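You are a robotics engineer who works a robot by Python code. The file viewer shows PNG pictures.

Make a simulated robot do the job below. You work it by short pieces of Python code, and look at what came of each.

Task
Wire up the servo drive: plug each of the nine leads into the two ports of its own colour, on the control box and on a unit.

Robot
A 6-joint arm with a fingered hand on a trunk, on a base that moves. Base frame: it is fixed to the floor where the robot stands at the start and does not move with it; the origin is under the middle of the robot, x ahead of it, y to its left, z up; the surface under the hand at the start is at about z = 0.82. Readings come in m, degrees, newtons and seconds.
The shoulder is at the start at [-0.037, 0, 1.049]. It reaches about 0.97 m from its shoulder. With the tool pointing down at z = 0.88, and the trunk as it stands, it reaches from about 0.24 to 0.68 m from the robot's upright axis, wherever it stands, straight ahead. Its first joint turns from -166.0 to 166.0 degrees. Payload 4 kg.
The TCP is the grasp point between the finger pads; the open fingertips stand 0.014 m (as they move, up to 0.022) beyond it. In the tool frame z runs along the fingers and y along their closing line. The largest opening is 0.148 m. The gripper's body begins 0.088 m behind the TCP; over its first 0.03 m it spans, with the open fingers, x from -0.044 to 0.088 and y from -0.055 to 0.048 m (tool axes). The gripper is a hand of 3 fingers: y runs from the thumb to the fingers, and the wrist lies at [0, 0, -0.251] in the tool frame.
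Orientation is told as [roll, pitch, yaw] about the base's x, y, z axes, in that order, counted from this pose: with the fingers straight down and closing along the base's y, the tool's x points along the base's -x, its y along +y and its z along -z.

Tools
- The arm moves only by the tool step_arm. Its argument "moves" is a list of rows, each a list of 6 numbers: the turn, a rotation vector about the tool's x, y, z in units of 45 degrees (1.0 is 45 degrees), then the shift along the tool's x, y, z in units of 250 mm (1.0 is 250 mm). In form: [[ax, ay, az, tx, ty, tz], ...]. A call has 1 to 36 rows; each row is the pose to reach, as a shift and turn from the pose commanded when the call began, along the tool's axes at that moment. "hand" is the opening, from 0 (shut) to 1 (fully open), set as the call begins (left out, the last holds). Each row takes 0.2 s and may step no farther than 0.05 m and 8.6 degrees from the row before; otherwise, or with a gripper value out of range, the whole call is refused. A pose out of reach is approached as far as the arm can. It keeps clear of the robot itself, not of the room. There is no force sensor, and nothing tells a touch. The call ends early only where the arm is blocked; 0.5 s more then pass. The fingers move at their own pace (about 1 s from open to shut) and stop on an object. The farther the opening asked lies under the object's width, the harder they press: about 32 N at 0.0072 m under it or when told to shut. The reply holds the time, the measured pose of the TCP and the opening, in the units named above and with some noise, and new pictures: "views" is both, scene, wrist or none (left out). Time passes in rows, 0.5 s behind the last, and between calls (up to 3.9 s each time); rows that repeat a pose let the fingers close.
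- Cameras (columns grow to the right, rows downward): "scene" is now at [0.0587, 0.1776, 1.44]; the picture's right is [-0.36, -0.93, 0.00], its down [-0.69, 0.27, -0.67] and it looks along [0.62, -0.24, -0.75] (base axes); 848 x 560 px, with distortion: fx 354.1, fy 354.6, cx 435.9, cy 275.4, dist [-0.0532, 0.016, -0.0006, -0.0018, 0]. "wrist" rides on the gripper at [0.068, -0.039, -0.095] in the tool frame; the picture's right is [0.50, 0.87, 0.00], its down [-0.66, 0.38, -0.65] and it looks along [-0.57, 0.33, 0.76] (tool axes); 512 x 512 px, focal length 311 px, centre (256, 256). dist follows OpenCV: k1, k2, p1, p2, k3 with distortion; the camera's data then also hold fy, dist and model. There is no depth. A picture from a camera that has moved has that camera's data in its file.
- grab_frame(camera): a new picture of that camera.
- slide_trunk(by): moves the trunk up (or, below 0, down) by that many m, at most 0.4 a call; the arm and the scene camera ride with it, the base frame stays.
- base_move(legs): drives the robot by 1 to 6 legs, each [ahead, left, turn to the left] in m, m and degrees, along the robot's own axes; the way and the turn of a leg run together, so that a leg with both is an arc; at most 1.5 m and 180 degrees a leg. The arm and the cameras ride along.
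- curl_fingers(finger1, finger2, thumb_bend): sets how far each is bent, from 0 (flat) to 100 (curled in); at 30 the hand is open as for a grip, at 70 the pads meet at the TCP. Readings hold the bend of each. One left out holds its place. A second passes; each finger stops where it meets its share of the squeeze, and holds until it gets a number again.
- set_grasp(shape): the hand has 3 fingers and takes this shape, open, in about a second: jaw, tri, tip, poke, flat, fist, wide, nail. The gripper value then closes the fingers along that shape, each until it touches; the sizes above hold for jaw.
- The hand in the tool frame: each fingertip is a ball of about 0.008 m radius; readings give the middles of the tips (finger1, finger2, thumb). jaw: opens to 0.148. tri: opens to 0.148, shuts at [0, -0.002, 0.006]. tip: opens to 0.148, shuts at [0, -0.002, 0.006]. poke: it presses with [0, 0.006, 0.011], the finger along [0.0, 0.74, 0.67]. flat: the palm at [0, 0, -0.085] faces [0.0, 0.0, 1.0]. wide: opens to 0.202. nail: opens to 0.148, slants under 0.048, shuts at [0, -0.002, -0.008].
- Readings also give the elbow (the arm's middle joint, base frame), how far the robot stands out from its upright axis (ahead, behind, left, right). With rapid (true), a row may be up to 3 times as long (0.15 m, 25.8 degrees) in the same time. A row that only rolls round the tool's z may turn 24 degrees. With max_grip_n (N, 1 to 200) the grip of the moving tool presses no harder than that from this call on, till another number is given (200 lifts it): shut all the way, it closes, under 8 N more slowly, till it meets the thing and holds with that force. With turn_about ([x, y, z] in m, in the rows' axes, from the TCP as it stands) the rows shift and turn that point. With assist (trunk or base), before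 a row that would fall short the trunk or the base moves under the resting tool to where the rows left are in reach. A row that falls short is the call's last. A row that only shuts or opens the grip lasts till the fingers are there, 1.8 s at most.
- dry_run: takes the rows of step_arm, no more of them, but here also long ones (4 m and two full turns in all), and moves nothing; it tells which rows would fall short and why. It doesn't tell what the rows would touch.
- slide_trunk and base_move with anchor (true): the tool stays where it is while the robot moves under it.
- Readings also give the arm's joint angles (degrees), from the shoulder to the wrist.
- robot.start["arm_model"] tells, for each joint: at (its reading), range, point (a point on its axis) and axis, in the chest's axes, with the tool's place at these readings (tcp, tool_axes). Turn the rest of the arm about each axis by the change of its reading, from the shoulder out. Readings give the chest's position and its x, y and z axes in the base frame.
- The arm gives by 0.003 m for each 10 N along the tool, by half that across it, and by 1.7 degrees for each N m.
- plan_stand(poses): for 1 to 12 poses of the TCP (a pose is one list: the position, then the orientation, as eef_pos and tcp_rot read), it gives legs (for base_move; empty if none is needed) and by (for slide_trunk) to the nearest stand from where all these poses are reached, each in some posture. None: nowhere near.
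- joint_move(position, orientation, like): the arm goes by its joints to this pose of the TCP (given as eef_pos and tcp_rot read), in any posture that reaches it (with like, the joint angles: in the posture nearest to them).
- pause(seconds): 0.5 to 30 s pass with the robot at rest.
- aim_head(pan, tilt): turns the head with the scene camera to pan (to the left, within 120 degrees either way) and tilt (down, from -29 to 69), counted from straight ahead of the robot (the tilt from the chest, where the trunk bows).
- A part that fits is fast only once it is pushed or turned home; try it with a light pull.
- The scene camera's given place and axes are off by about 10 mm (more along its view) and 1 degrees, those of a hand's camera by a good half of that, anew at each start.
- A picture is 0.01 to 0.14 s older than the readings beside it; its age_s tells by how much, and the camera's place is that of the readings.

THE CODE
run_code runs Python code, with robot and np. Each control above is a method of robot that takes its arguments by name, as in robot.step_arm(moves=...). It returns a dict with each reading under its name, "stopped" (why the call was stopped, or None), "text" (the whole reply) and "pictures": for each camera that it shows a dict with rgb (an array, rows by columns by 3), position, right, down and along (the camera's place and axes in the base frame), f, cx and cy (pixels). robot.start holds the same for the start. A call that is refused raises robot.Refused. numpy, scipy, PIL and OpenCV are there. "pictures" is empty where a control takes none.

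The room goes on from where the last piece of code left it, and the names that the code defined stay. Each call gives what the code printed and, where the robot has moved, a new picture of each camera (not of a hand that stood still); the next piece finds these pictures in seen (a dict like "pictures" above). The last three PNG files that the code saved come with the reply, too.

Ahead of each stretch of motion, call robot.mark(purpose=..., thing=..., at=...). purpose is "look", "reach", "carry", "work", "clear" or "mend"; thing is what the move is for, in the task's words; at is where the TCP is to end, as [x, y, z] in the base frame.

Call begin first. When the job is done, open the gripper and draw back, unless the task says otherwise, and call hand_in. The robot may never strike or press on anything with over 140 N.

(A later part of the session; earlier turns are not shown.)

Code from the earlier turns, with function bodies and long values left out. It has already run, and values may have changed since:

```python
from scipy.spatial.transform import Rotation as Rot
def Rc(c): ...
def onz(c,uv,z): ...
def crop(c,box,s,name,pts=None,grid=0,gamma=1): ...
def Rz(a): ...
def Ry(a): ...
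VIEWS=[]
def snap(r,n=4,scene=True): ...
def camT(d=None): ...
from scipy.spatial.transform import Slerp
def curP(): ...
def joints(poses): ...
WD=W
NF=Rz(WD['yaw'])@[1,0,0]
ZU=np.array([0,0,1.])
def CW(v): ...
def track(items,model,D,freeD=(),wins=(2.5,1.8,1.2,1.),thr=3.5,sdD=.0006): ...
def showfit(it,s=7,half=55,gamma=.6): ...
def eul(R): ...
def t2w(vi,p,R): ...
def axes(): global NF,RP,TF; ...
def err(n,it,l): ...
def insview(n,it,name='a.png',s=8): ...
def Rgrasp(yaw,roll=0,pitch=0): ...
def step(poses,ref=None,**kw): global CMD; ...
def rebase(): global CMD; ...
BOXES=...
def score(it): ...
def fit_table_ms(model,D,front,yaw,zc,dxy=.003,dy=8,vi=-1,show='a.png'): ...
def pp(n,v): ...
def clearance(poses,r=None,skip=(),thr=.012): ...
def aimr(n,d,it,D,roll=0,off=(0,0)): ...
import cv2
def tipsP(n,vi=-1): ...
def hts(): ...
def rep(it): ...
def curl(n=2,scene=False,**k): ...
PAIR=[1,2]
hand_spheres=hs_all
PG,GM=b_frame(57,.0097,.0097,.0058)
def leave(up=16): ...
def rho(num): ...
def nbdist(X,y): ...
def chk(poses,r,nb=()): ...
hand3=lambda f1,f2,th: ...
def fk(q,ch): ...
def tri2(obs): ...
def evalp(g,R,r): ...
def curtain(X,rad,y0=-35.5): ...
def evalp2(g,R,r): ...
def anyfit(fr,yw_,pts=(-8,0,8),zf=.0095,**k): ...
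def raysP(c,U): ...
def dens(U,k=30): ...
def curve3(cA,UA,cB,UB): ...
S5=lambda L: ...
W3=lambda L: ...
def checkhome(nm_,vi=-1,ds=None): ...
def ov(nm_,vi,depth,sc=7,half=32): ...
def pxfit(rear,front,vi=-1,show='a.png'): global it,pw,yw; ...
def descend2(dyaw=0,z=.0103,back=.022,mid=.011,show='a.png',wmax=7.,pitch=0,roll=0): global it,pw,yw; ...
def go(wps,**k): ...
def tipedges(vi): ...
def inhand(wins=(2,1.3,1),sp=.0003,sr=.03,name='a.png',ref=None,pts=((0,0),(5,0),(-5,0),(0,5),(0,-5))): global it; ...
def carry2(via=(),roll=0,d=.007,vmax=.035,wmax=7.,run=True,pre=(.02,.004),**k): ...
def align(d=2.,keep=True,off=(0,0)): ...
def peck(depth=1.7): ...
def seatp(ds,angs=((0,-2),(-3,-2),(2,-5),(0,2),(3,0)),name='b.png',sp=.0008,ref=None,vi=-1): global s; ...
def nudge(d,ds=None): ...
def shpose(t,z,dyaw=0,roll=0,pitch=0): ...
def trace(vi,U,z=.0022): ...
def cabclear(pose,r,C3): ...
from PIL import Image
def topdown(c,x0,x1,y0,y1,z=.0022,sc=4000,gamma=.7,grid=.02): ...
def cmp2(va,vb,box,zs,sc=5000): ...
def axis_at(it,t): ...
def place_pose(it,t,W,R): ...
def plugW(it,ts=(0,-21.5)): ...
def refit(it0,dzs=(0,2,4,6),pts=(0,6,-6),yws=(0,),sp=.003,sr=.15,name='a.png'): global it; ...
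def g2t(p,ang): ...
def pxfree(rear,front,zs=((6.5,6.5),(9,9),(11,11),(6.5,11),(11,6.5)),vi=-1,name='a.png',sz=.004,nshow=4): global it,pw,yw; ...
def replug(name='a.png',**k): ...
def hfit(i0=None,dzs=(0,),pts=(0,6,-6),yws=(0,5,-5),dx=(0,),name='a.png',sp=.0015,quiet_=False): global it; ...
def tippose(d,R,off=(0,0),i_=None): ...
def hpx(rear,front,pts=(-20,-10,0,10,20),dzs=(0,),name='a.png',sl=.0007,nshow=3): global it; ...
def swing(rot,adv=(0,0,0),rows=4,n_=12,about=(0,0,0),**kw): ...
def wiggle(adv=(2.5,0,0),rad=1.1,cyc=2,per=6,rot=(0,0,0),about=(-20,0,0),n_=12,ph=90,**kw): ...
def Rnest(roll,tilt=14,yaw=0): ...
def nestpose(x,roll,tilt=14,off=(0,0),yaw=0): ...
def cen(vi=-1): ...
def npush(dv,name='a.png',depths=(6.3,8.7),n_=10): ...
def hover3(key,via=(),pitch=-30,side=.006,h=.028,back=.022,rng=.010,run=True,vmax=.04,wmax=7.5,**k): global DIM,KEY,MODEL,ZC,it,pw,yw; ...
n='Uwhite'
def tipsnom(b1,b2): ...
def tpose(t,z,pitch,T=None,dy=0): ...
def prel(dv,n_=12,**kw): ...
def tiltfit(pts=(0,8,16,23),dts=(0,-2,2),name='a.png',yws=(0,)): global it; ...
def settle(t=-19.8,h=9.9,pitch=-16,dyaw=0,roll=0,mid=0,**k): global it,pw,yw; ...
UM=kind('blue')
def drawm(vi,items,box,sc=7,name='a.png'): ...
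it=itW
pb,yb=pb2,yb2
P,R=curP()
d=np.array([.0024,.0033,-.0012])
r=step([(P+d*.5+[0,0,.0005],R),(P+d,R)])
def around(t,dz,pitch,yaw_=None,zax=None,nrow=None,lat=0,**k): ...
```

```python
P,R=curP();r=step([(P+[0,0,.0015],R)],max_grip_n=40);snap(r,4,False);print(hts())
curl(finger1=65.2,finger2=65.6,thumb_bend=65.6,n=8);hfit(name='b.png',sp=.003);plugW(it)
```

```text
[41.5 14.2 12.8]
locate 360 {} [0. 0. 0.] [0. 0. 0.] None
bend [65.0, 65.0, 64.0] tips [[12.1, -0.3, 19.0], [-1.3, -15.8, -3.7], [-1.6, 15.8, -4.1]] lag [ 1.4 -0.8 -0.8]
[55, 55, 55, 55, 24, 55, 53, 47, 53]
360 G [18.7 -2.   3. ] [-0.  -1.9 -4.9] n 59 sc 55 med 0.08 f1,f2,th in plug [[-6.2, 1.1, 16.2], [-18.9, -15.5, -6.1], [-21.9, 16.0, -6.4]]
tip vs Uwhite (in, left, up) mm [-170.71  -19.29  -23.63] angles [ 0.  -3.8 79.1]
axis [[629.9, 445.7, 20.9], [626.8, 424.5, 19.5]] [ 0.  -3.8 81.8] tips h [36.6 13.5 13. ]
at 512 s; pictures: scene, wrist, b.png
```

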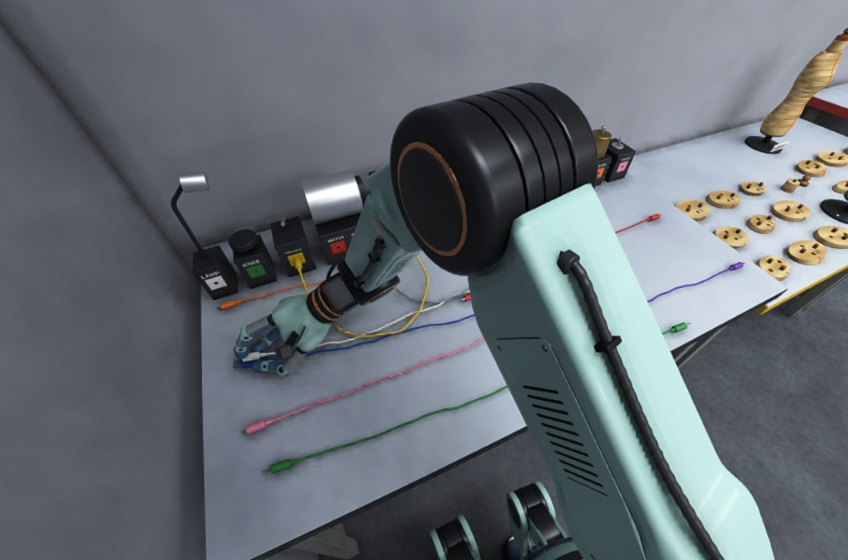

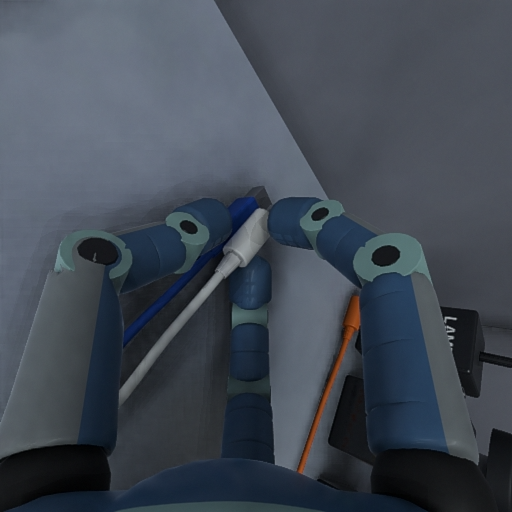

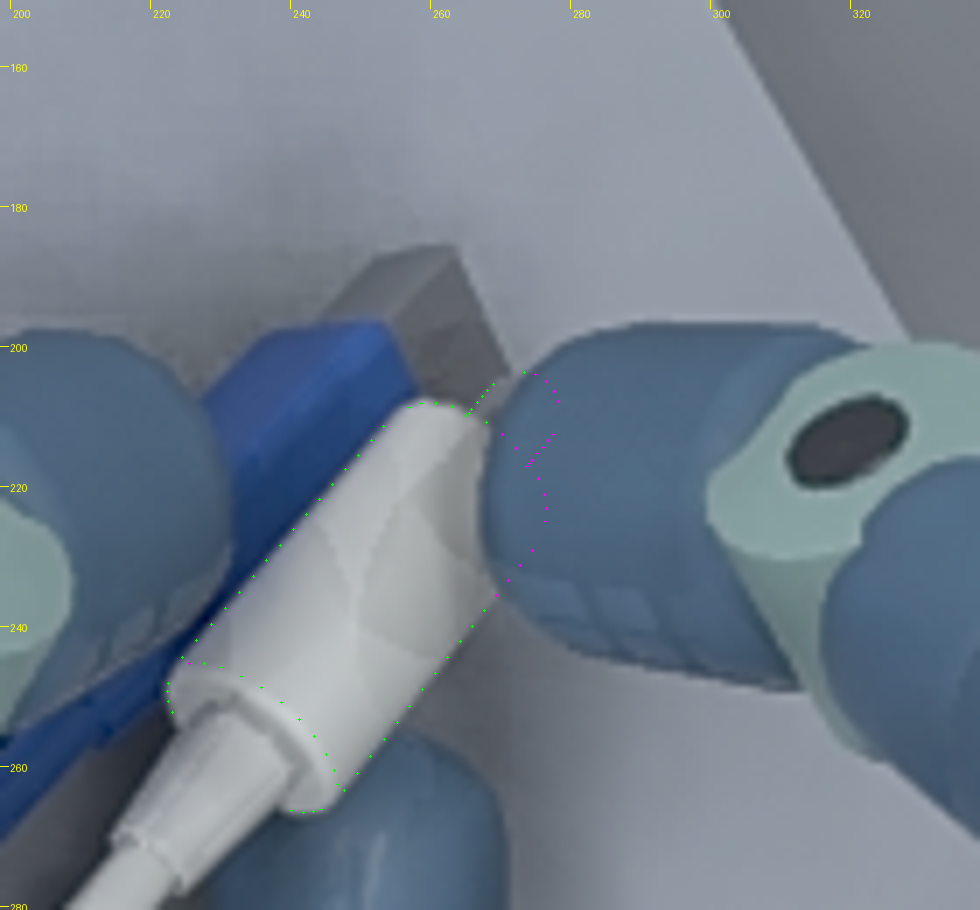

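```python
curl(finger1=68.3,finger2=68.6,thumb_bend=68.8,n=8);hfit(name='b.png',sp=.003,pts=(0,6,12),dzs=(0,2));plugW(it)
crop(CW(VIEWS[-1]),(150,160,320,330),6,None,gamma=.6,grid=20).save('a.png')
```

```text
locate 361 {} [0. 0. 0.] [0. 0. 0.] None
bend [68.0, 67.0, 68.0] tips [[10.1, 0.5, 15.0], [0.4, -11.4, -1.2], [-0.9, 10.8, -0.8]] lag [ 1.5 -0.6 -0.5]
[21, 29, 14, 21, 24, 12, 25, 22, 23, 19, 25, 17, 21, 34, 18, 20, 25, 16]
361 G [20.7 -0.2  1.4] [0.  2.6 2.9] n 39 sc 34 med 0.12 f1,f2,th in plug [[-11.2, 1.2, 13.1], [-20.7, -10.2, -3.5], [-20.9, 12.1, -3.1]]
tip vs Uwhite (in, left, up) mm [-173.27  -16.69  -25.59] angles [-0.2  0.6 86.9]
axis [[628.4, 448.1, 19.6], [628.2, 426.6, 19.8]] [-0.2  0.6 89.6] tips h [32.8 16.3 16.6]
at 513 s; pictures: scene, wrist, b.png, a.png
```

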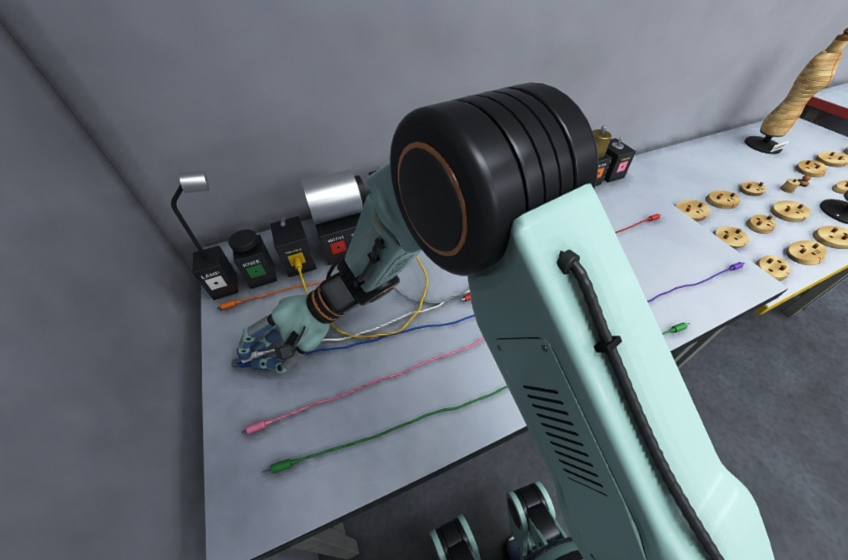

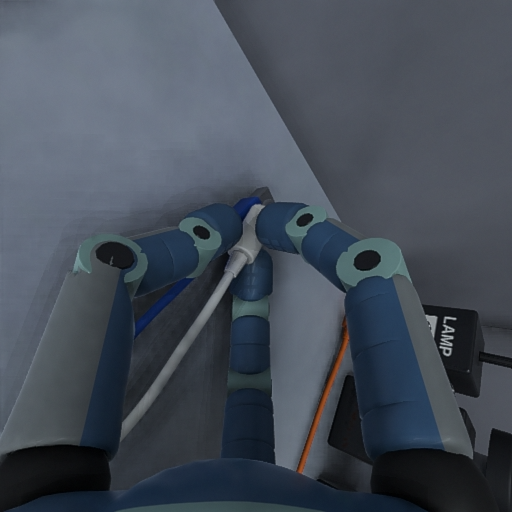

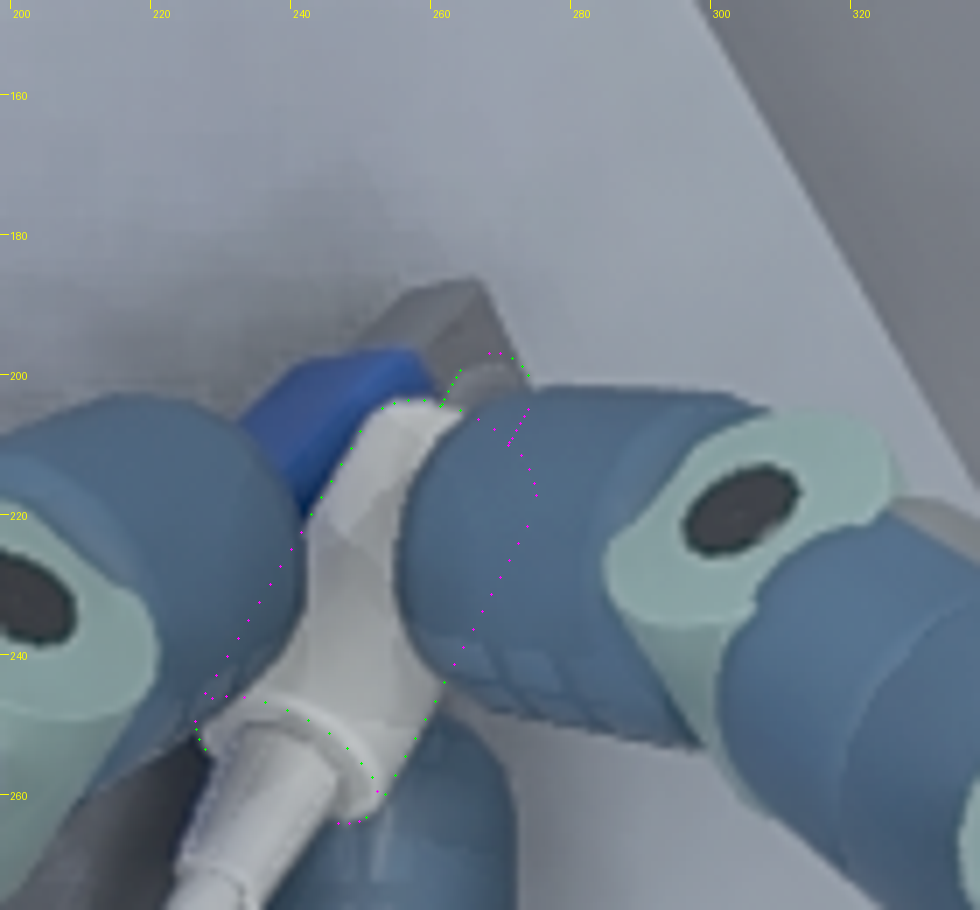

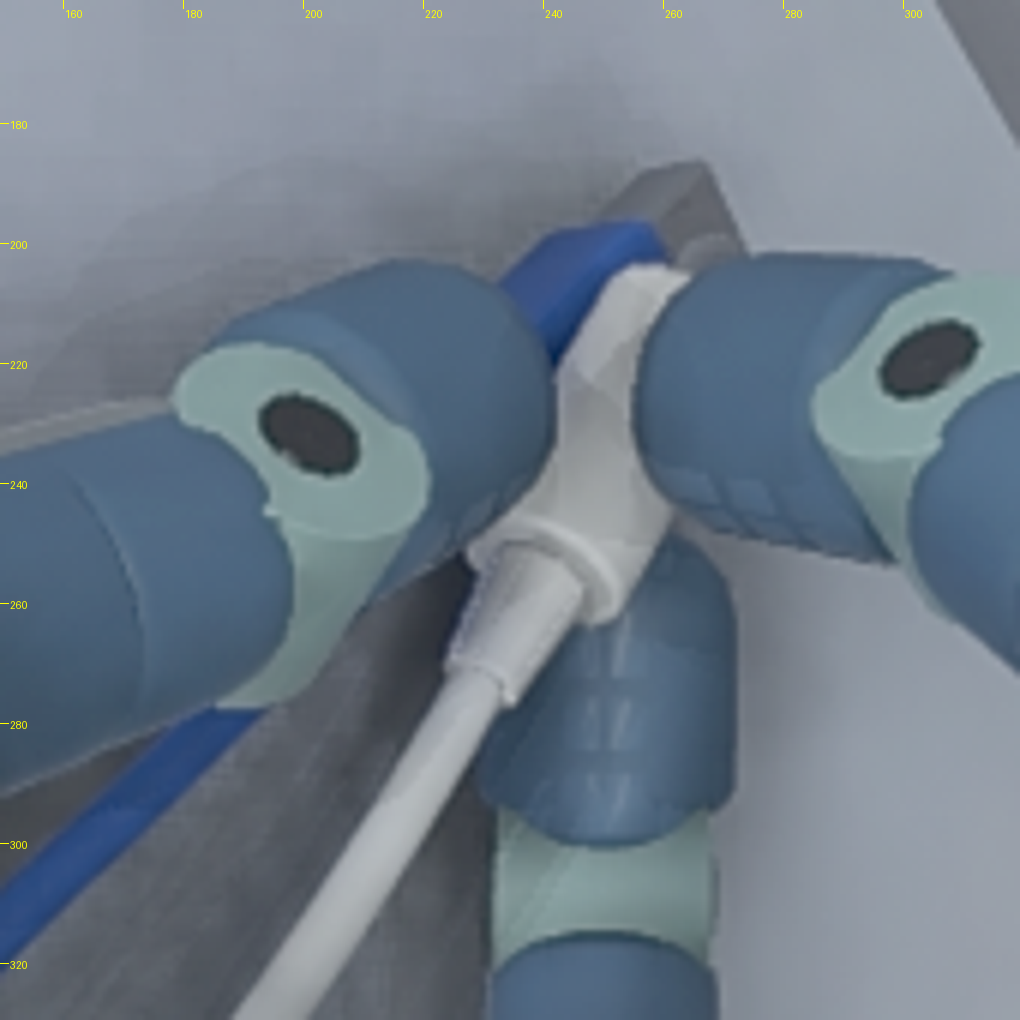

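```python
rebase();robot.mark(purpose='carry',thing='white lead plug',at=[float(x) for x in pp(n,(-30,0,0))])
P,R=curP();go([(P+[0,0,.008],R),(P+[.004,0,.022],R)],vmax=.012,n=10,scene=False,usecmd=False)
hfit(name='b.png',sp=.003,pts=(0,8,16,24),dzs=(0,2),dx=(0,2));plugW(it)
crop(CW(VIEWS[-1]),(150,160,320,330),6,None,gamma=.6,grid=20).save('a.png')
```

```text
clearance mm: {'table': (11.0, 'f2dip', 0)}
4 rows; q min [-15.  31. 104. -97. -52.  98.] max [-15.  33. 104. -95. -52. 101.] err 0.0
locate 362 {} [0. 0. 0.] [0. 0. 0.] None
miss mm [-1.7  0.3 -0.6] deg [-0.1  0.1 -0. ] lag [-1.7  0.3 -0.6] bend [68.0, 67.0, 65.0] tips [[9.0, 2.6, 13.3], [-1.3, -10.8, -2.2], [-2.7, 12.6, -1.3]]
[18, 16, 17, 16, 21, 19, 22, 20, 13, 12, 22, 12, 12, 15, 11, 13, 15, 16, 20, 16, 20, 21, 18, 20, 18, 12, 15, 18, 16, 17, 23, 22, 13, 12, 20, 14, 15, 18, 13, 13, 17, 15, 16, 18, 19, 21, 21, 15]
362 G [18.5  1.6 -0.8] [ 0.3 18.7  4.4] n 30 sc 23 med 0.15 f1,f2,th in plug [[-13.4, 1.8, 10.4], [-19.1, -10.9, -7.8], [-19.0, 12.5, -7.0]]
tip vs Uwhite (in, left, up) mm [-173.25  -18.9    -9.  ] angles [ 0.1 16.8 88.3]
axis [[628.7, 446.3, 38.6], [629.0, 425.7, 44.8]] [ 0.1 16.8 91. ] tips h [52.4 36.6 37.5]
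at 515 s; pictures: scene, wrist, b.png, a.png
```

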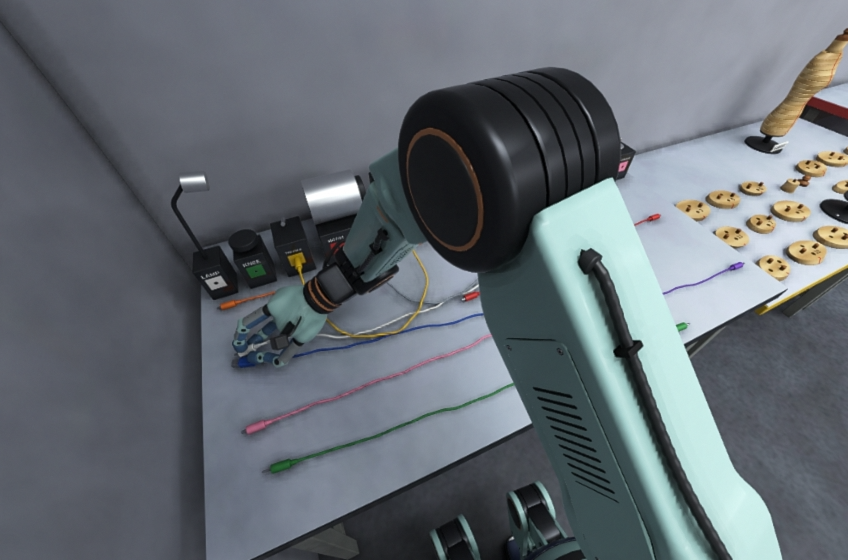

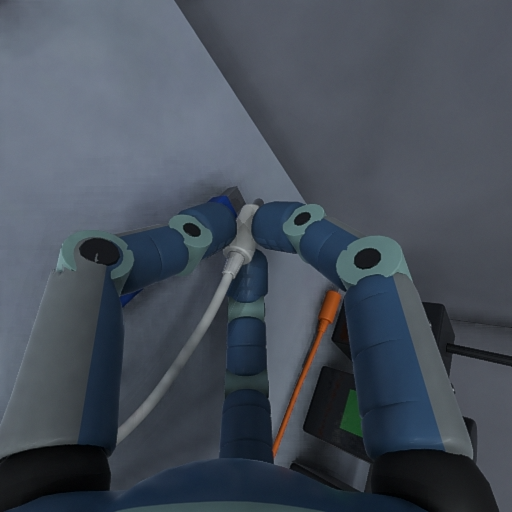

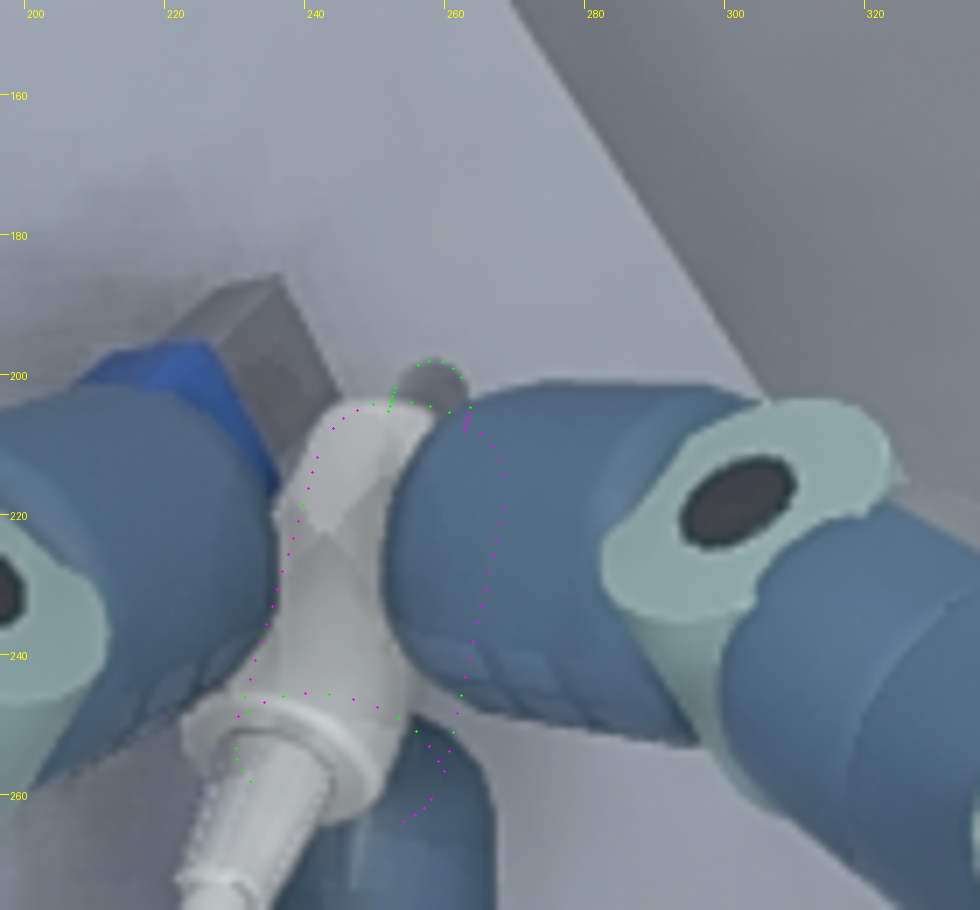

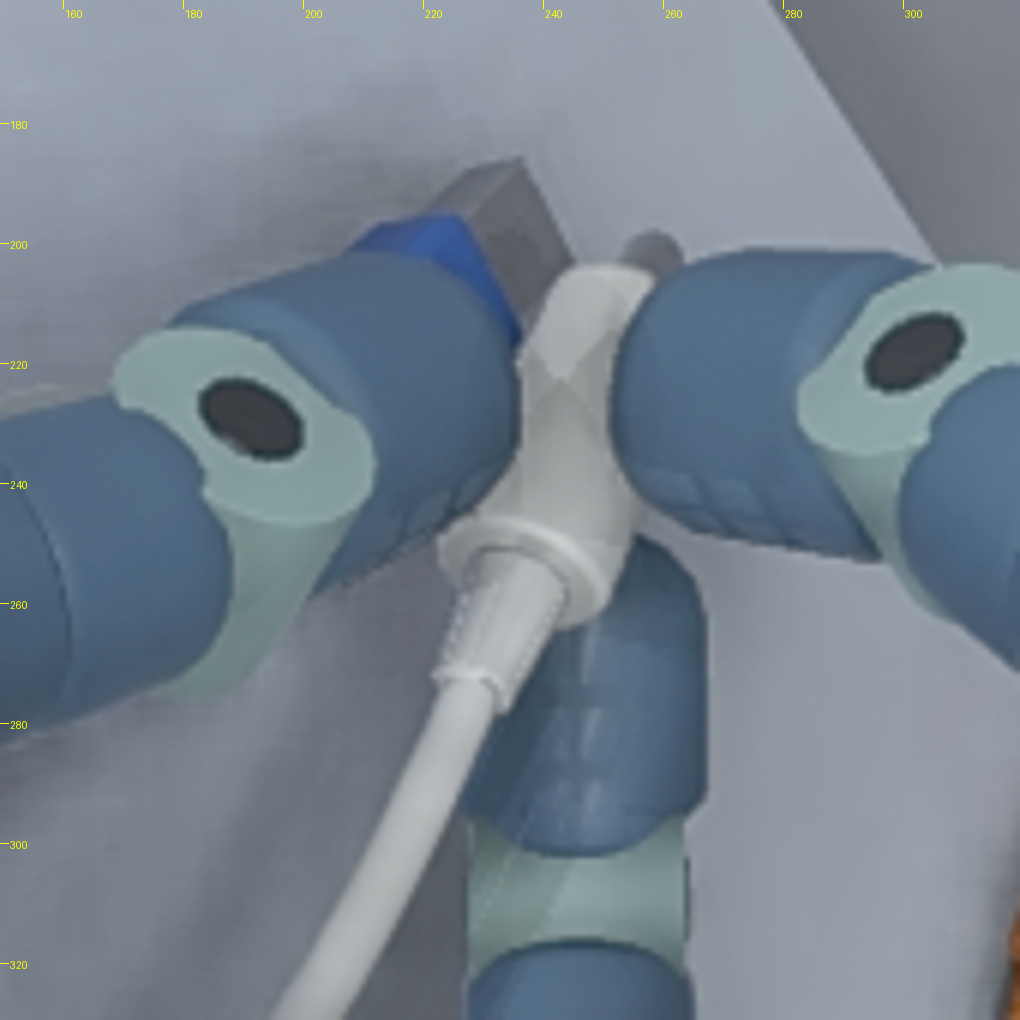

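```python
hpx((237,256),(253.5,213),pts=(-5,3,10,17,25),sl=.001,nshow=5);plugW(it)
```

```text
362 G [18.2  2.  -1.5] [-0.9 12.5  1.9] n 42 sc 37 med 0.12 f1,f2,th in plug [[-12.2, 0.7, 12.4], [-19.3, -12.0, -5.2], [-20.1, 11.4, -4.1]]
362 G [18.3  1.9 -1.5] [ 0.4 12.5  2. ] n 42 sc 37 med 0.12 f1,f2,th in plug [[-12.2, 1.1, 12.5], [-19.4, -12.1, -4.9], [-20.1, 11.4, -4.3]]
362 G [16.3  5.1  3. ] [ 0.  -1.9 13.8] n 30 sc 23 med 0.24 f1,f2,th in plug [[-7.3, -0.6, 10.6], [-21.0, -11.2, -4.5], [-16.8, 11.9, -3.7]]
362 G [13.4  8.4  5.8] [ -0.8 -10.3  25.8] n 26 sc 18 med 0.22 f1,f2,th in plug [[-5.0, -3.5, 8.5], [-22.7, -10.9, -4.1], [-13.7, 10.8, -4.5]]
362 G [22.  -2.1 -8.6] [-1.2 28.3 -9.1] n 26 sc 18 med 0.31 f1,f2,th in plug [[-22.4, 2.3, 12.9], [-22.1, -12.2, -4.9], [-27.0, 10.8, -6.0]]
tip vs Uwhite (in, left, up) mm [-173.27  -18.9    -8.71] angles [-1.  10.6 85.9]
axis [[628.3, 446.1, 38.0], [627.8, 424.9, 41.9]] [-1.  10.6 88.6] tips h [52.4 36.6 37.5]
at 515 s; pictures: a.png
```

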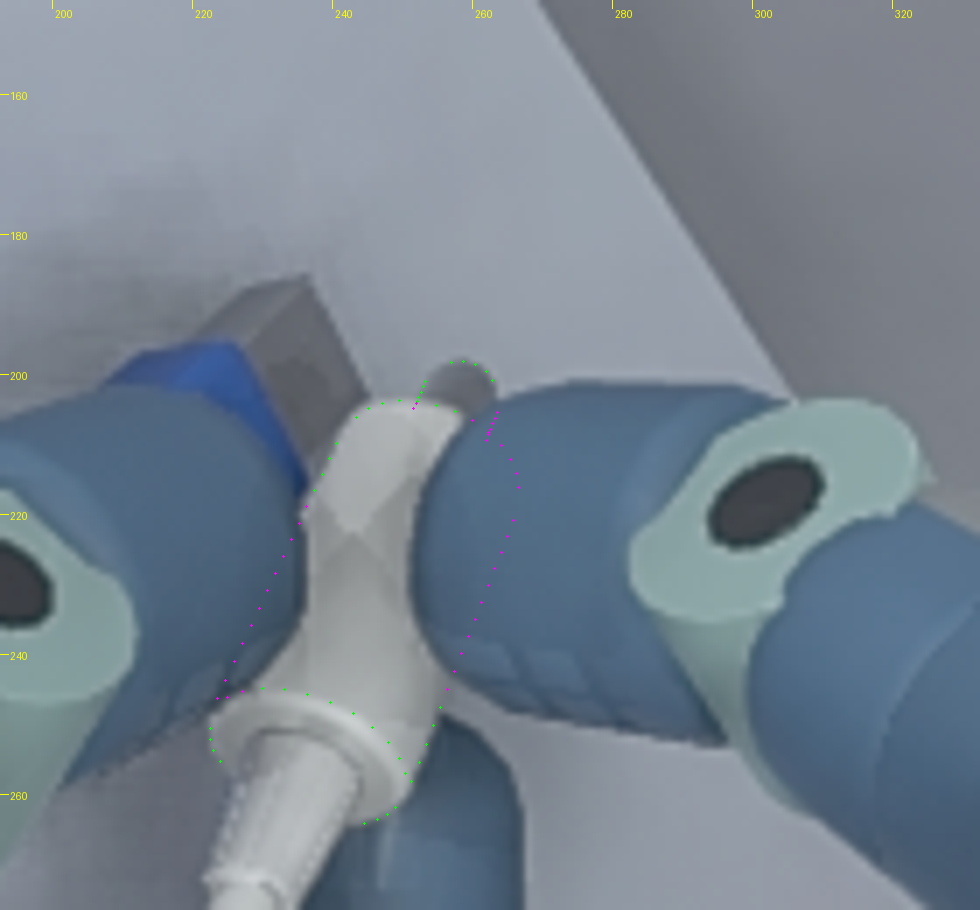

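```python
print(BOXES)
def tri(obs):
    A=[];b=[]
    for c,u in obs:
        q=onz(c,np.array([u],float),.5)[0] if False else None
        if c.get('dist') is not None and np.any(c.get('dist')):
            a=cv2.undistortPoints(np.array([[u]],float),np.array([[c['f'],0,c['cx']],[0,c.get('fy',c['f']),c['cy']],[0,0,1]]),np.array(c['dist']))[0,0]
        else: a=(np.array(u)-[c['cx'],c['cy']])/c['f']
        d=np.array(c['right'])*a[0]+np.array(c['down'])*a[1]+np.array(c['along']);d/=np.linalg.norm(d);M=np.eye(3)-np.outer(d,d);A.append(M);b.append(M@np.array(c['position']))
    return np.linalg.lstsq(np.vstack(A),np.concatenate(b),rcond=None)[0]
S=[(i,np.round(v['s']['position'],2).tolist()) for i,v in enumerate(VIEWS) if v.get('s') is not None];last=None
for i,p in S:
    if last is None or np.linalg.norm(np.array(p)-last)>.03: print(i,p);last=np.array(p)
Image.fromarray(VIEWS[0]['s']['rgb']).resize((1696,1120),Image.BICUBIC).save('b.png')
for roll in (15,22,30):
    tgt=aimr(n,.007,it,DIM,roll=roll);print(roll,eul(RP.T@tgt[1]@GM.T));clearance([tgt,(tgt[0]+NF*.015,tgt[1])],thr=.03);print(joints([tgt])[0].round(0))
```

```text
[((0, 0.455, 0), (0.12, 0.505, 0.083)), ((0, 0.383, 0), (0.12, 0.433, 0.083)), ((0, 0.298, 0), (0.12, 0.357, 0.087)), ((0, 0.164, 0), (0.12, 0.272, 0.083)), ((0, -0.2, 0), (0.12, 0.128, 0.116)), ((0, -0.317, 0), (0.12, -0.237, 0.087)), ((0, -0.4, 0), (0.12, -0.345, 0.083)), ((0, -0.485, 0), (0.12, -0.43, 0.083)), ((0, -0.573, 0), (0.12, -0.515, 0.085)), ((0.004, 0.383, 0), (0.06, 0.433, 0.115)), ((0.005, 0.32, 0), (0.05, 0.335, 0.135)), ((0.005, -0.18, 0), (0.15, 0.115, 0.137)), ((0.006, -0.398, 0), (0.06, -0.347, 0.112)), ((0.008, -0.48, 0), (0.06, -0.435, 0.17)), ((0.015, -0.56, 0), (0.05, -0.53, 0.115)), ((0.012, 0.4, 0.215), (0.06, 0.46, 0.265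)), ((0.03, 0.46, 0), (0.045, 0.485, 0.24))]
0 [0.06, 0.18, 1.44]
1 [0.23, 0.26, 1.44]
2 [0.27, 0.26, 1.27]
184 [0.23, 0.26, 1.4]
15 [ 15.5 -11.6  -5.2]
clearance mm: {'unit': (4.9, 'f1tip', 1), 'wall': (6.1, 'cam', 1), 'table': (19.9, 'f2pip', 0)}
[[-43.  43.  94.  51. -49.  42.]]
22 [ 22.6 -10.8  -6.5]
clearance mm: {'unit': (4.9, 'f1tip', 1), 'wall': (18.0, 'cam', 1), 'table': (15.4, 'f2pip', 0)}
[[-42.  42.  96.  46. -48.  52.]]
30 [30.7 -9.8 -8. ]
clearance mm: {'unit': (4.9, 'f1tip', 1), 'wall': (25.7, 'thpip', 1), 'table': (10.7, 'f2pip', 0)}
[[-41.  42.  97.  41. -48.  64.]]
at 515 s; pictures: b.png
```

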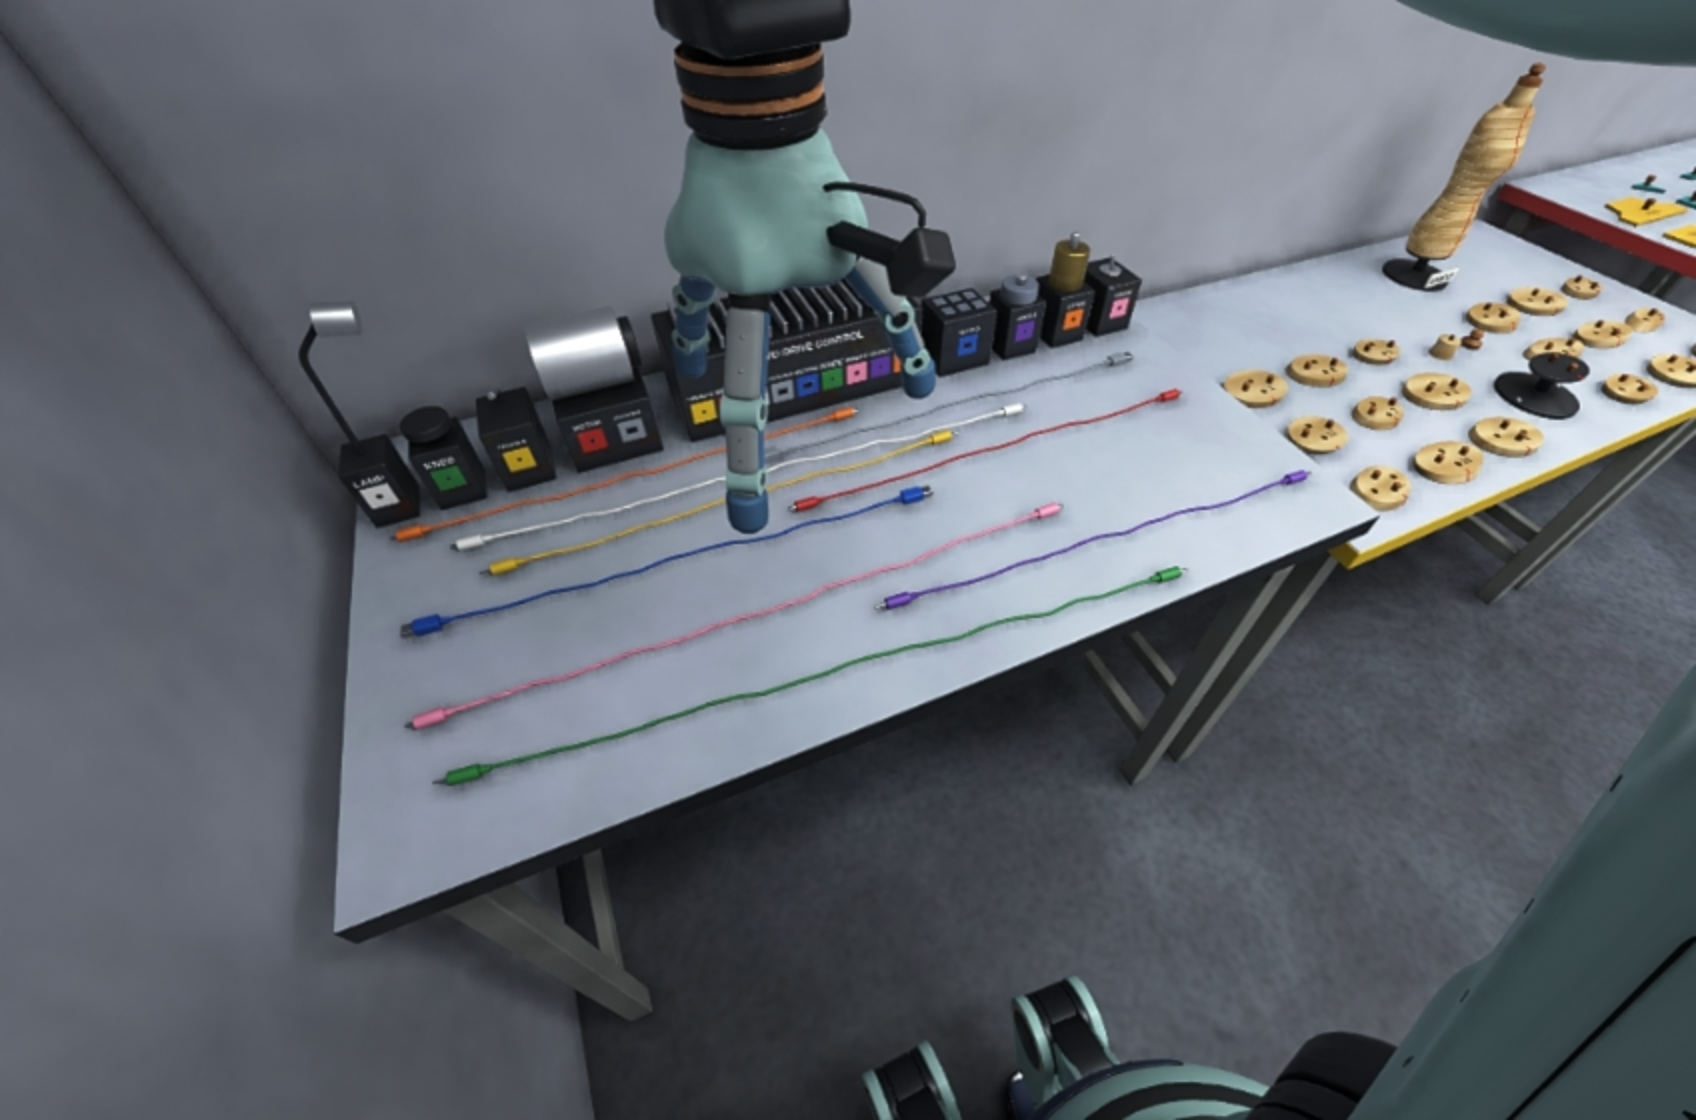

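```python
ROLL=22
def cfit(i0=None,pts=(0,4,-4),yws=(0,4,-4),dx=(0,),name='a.png',rad=.0126,verbose=True):
    """plug in the three-finger hold: the axis is equally far from the three tips"""
    global it
    i0=i0 or it;vi=len(VIEWS)-1;B=[];R0=i0['R'];T=np.array(VIEWS[vi]['r']['fingertips']);T0=np.array(VIEWS[i0['vi']]['r']['fingertips']);c0=axis_at(i0,-17)
    for sh in (0,1):
     for x_ in dx:
      for pt in pts:
        for yw_ in yws:
          if pt and yw_: continue
          R=R0@Rz(yw_)@Ry(pt);c=c0+sh*(T-T0).mean(0)+R0[:,0]*x_/1000;p=c+R[:,0]*.017
          def pr(q,S,c=c):
              d=np.linalg.norm(((T-q)@S)[:,1:],axis=1);return np.r_[(d-d.mean())/.0007,(q-S[:,0]*.017-c)/.003,Rot.from_matrix(R0.T@S).as_rotvec()/[.02,.2,.2]]
          i=dict(vi=vi,p=p,R=R,prior=pr);track([i],MODEL,DIM,wins=(2.5,1.5,1));i['sc']=score(i)-.5*np.sum(pr(i['p'],i['R'])**2);B.append(i)
    it=max(B,key=lambda i:i['sc'])
    if verbose: print([round(b['sc']) for b in B])
    rep(it);e=err(n,it,DIM['l'])
    if name: insview(n,it,name,s=7)
    return e
tgt=aimr(n,.007,it,DIM,roll=ROLL);P,R=curP();print(tgt[0],P)
via=[(np.array([.665,.447,.875]),Rgrasp(58,6,5)),(np.array([.712,.468,.876]),Rgrasp(22,16,9))]
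ps=go(via+[(tgt[0]-NF*.018+ZU*.003,tgt[1]),tgt],vmax=.025,wmax=7.,run=False)
Q,e=joints(ps);print(Q.round(0)[::2])
C,rad,nm=hand_spheres(VIEWS[-1]['r']);Wd=tgt[0]+NF*.012+(C-PG)@tgt[1].T
print([(nm[i],Wd[i,:2].round(3).tolist(),round((Wd[i,2]-rad[i]-.821)*1000)) for i in range(len(nm)) if Wd[i,2]-rad[i]<.86])
```

```text
[0.7669 0.4797 0.8632] [0.6292 0.4277 0.8598]
clearance mm: {}
16 rows; q min [-43.  27.  96. -95. -52.  52.] max [-15.  42. 115.  46. -39. 101.] err 0.0
[[-15.  31. 105. -95. -52. 101.]
 [-18.  29. 109. -81. -46.  98.]
 [-21.  27. 113. -60. -40.  93.]
 [-26.  28. 115. -35. -39.  82.]
 [-31.  30. 115.  -9. -40.  73.]
 [-37.  32. 111.  15. -42.  64.]
 [-41.  37. 104.  37. -48.  57.]
 [-42.  42.  97.  46. -49.  53.]]
[('f2tip', [0.778, 0.471], 28), ('f2dist', [0.769, 0.465], 23), ('f2dip', [0.759, 0.458], 19), ('f2mid', [0.744, 0.45], 18), ('f2pip', [0.729, 0.443], 15), ('f2prox', [0.706, 0.441], 27), ('thtip', [0.776, 0.493], 37), ('thdist', [0.767, 0.5], 38)]
at 515 s; pictures: none, as the robot has not moved
```

```python
rebase();go(via+[(tgt[0]-NF*.018+ZU*.003,tgt[1]),tgt],vmax=.025,wmax=7.,n=12,scene=False)
cfit()
```

```text
clearance mm: {}
16 rows; q min [-43.  27.  96. -95. -52.  52.] max [-15.  42. 115.  46. -39. 101.] err 0.0
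locate 363 {'Uwhite': 25} [0.37 0.69 0.02] [ 0.02 -0.01  0.  ] 0.08
miss mm [ 2.1 -0.2  1.7] deg [ 0.2 -0.2 -0.3] lag [ 2.1 -0.2  1.7] bend [68.0, 68.0, 72.0] tips [[9.3, 0.9, 14.3], [-0.7, -9.5, -2.4], [-1.5, 3.7, 3.9]]
[2, 3, 5, 3, 5, 6, 6, 12, 9, 6]
363 G [18.2 -1.8  3.3] [0.1 7.5 7.7] n 23 sc 15 med 0.26 f1,f2,th in plug [[-9.9, 3.9, 9.8], [-18.9, -5.1, -8.2], [-18.7, 8.1, -1.8]]
tip vs Uwhite (in, left, up) mm [-6.08 -5.01  5.64] angles [20.9 -6.9  3.2]
at 518 s; pictures: scene, wrist, a.png
```

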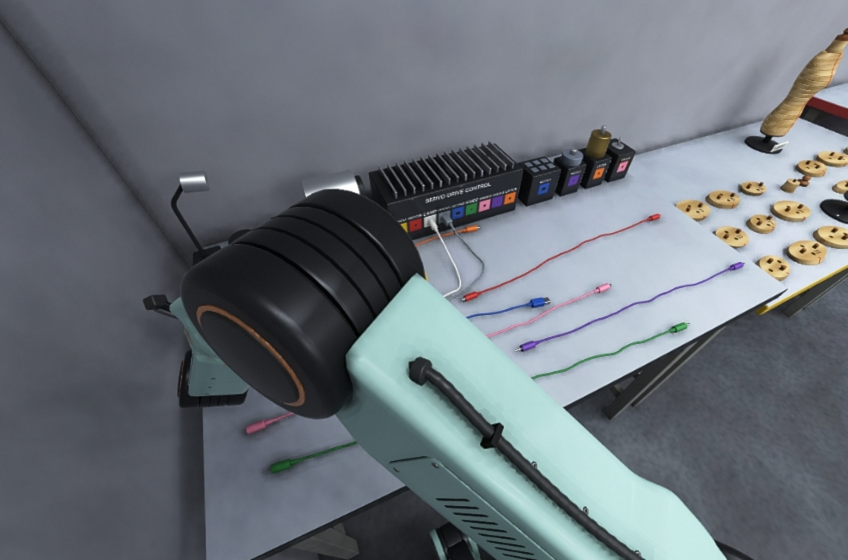

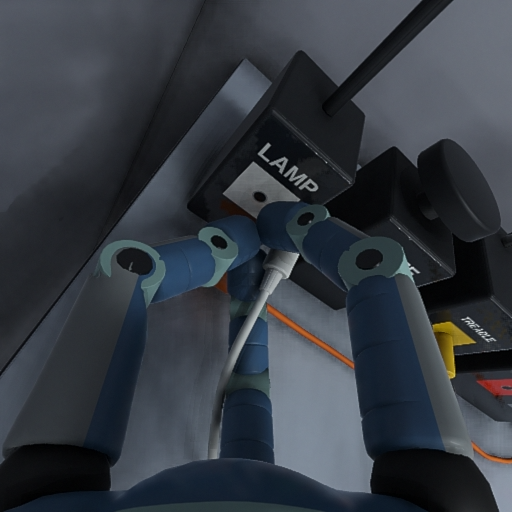

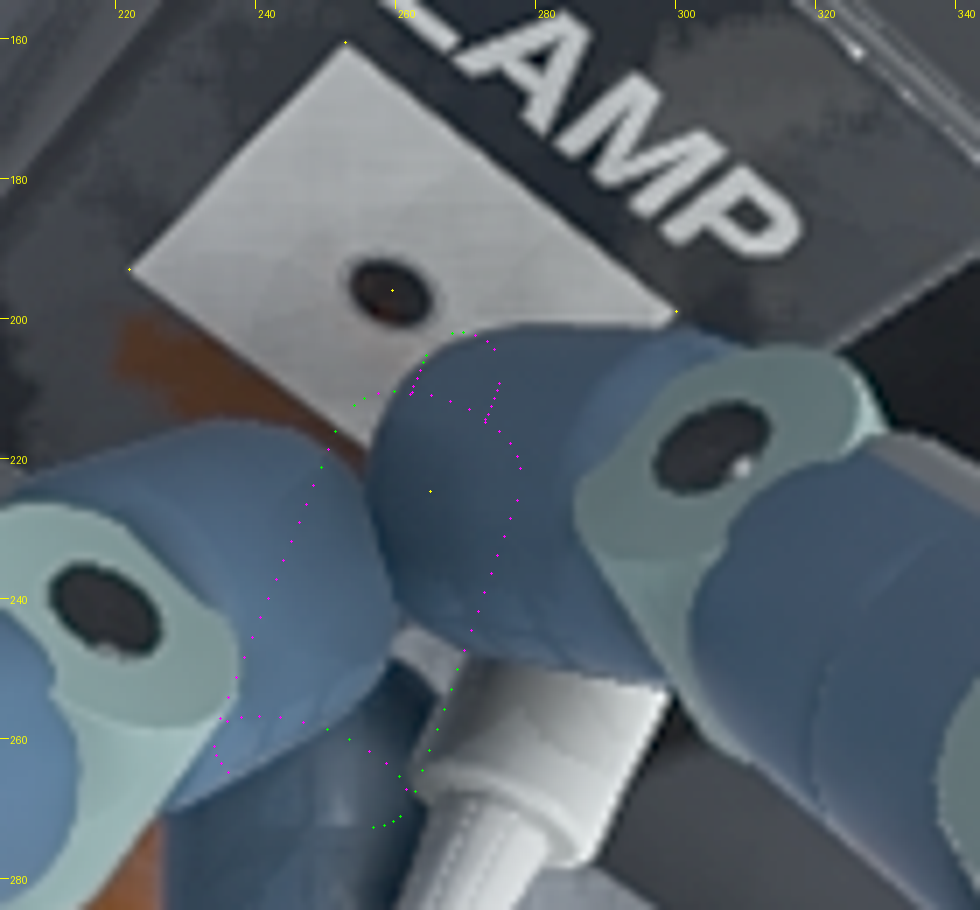

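```python
def pxG(rear,front,ds=((.13,.148),(.14,.158),(.135,.14),(.135,.16)),name='a.png',sp=.01):
    global it
    vi=len(VIEWS)-1;ct=camT();o=ct['position'];RC=Rc(ct);B=[]
    ray=lambda u:RC@np.array([(u[0]-256)/ct['f'],(u[1]-256)/ct['f'],1])
    for a,b in ds:
        A,F=o+ray(rear)*a,o+ray(front)*b;d=GM@(F-A);R=GM.T@Rz(np.degrees(np.arctan2(d[1],d[0])))@Ry(-np.degrees(np.arctan2(d[2],np.hypot(d[0],d[1]))));F=A+R[:,0]*DIM['L']
        def pr(q,S,R=R,F=F): return np.r_[(q-F)/sp,Rot.from_matrix(R.T@S).as_rotvec()/[.02,.5,.5]]
        i=dict(vi=vi,p=F,R=R,prior=pr);track([i],MODEL,DIM,wins=(3,2,1.3,1));i['sc']=score(i);B.append(i)
    B.sort(key=lambda b:-b['sc'])
    for b in B: rep(b)
    it=B[0];err(n,it,DIM['l']);showfit(it,s=7,half=60).save(name)
pxG((275.5,271),(293,233));print(tipsP(n).tolist())
Image.fromarray((255*(VIEWS[-1]['w']['rgb']/255.)**.7).astype('u1')).resize((1024,1024),Image.BICUBIC).save('b.png')
```

```text
363 G [21.3 -6.2 17.7] [ 0.  -2.5 12. ] n 30 sc 24 med 0.18 f1,f2,th in plug [[-10.4, 9.4, -2.9], [-23.1, 1.3, -19.1], [-20.8, 14.4, -12.9]]
363 G [ 23.9 -14.4  11.5] [ 0.9  5.1 -0.9] n 24 sc 20 med 0.15 f1,f2,th in plug [[-15.0, 15.1, 1.2], [-23.3, 4.3, -16.1], [-24.9, 17.6, -10.1]]
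363 G [ 23.1 -16.4  10.4] [ 1.4  9.9 -8.2] n 24 sc 19 med 0.16 f1,f2,th in plug [[-16.5, 15.1, 0.7], [-21.9, 3.0, -16.9], [-25.7, 16.1, -11.5]]
363 G [ 23.  -16.   10.7] [ 0.1  9.8 -7.9] n 24 sc 19 med 0.17 f1,f2,th in plug [[-16.2, 14.8, 0.9], [-21.8, 3.2, -17.0], [-25.4, 16.1, -11.3]]
tip vs Uwhite (in, left, up) mm [ -6.77 -14.64  19.19] angles [ 20.5 -17.8   3.7]
[[-25.8, -6.0, 13.9], [-32.2, -8.3, -7.0], [-33.9, 1.6, 3.5]]
at 518 s; pictures: a.png, b.png
```

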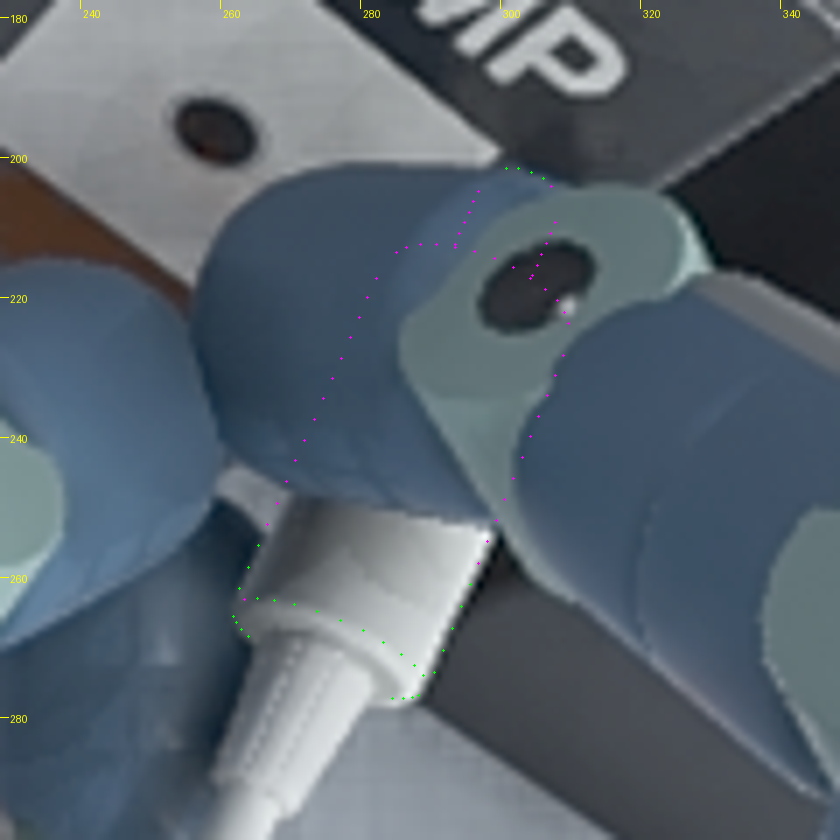

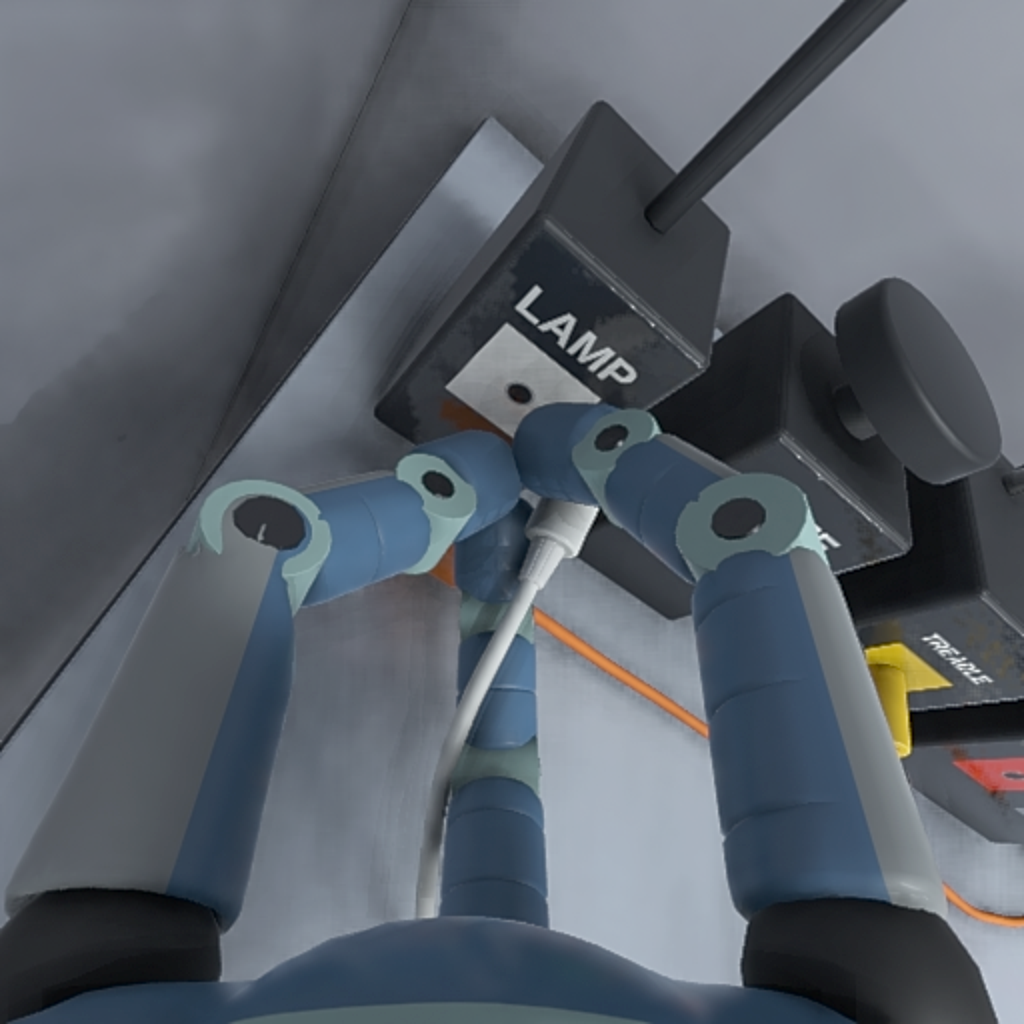

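```python
rebase();P,R=curP();print(VIEWS[-1]['r']['shape'])
def Rroll(a): return Rot.from_rotvec(NF*np.radians(a)).as_matrix()@R
g=np.array([.748,.434,.8665])
robot.mark(purpose='mend',thing='white lead plug',at=[float(x) for x in g])
W=[(P+(g-P)*.35,Rroll(-14)),(P+(g-P)*.75,Rroll(-33)),(g,Rroll(-50))]
go(W,vmax=.010,wmax=5.,n=10,scene=False,usecmd=False)
Image.fromarray((255*(VIEWS[-1]['w']['rgb']/255.)**.7).astype('u1')).resize((1024,1024),Image.BICUBIC).save('b.png');print(tipsP(n).tolist())
```

```text
fingers
clearance mm: {'wall': (-1.1, 'cam', 12)}
13 rows; q min [-46.  41.  94.  47. -62.  -5.] max [-42.  44.  96.  66. -48.  51.] err 0.0
locate 364 {'Ugreen': 20, 'Uwhite': 31} [ 0.06 -1.5   0.46] [-0.   -0.03  0.03] 0.13
miss mm [ 0.6 -0.9 -0.5] deg [-0.1 -0.1  0.2] lag [ 0.6 -0.9 -0.5] bend [68.0, 68.0, 72.0] tips [[9.3, 0.9, 14.3], [-0.7, -9.5, -2.4], [-1.5, 3.7, 3.9]]
[[-48.4, -37.9, 13.7], [-54.8, -55.5, 2.1], [-56.5, -41.0, 1.2]]
at 522 s; pictures: scene, wrist, b.png
```

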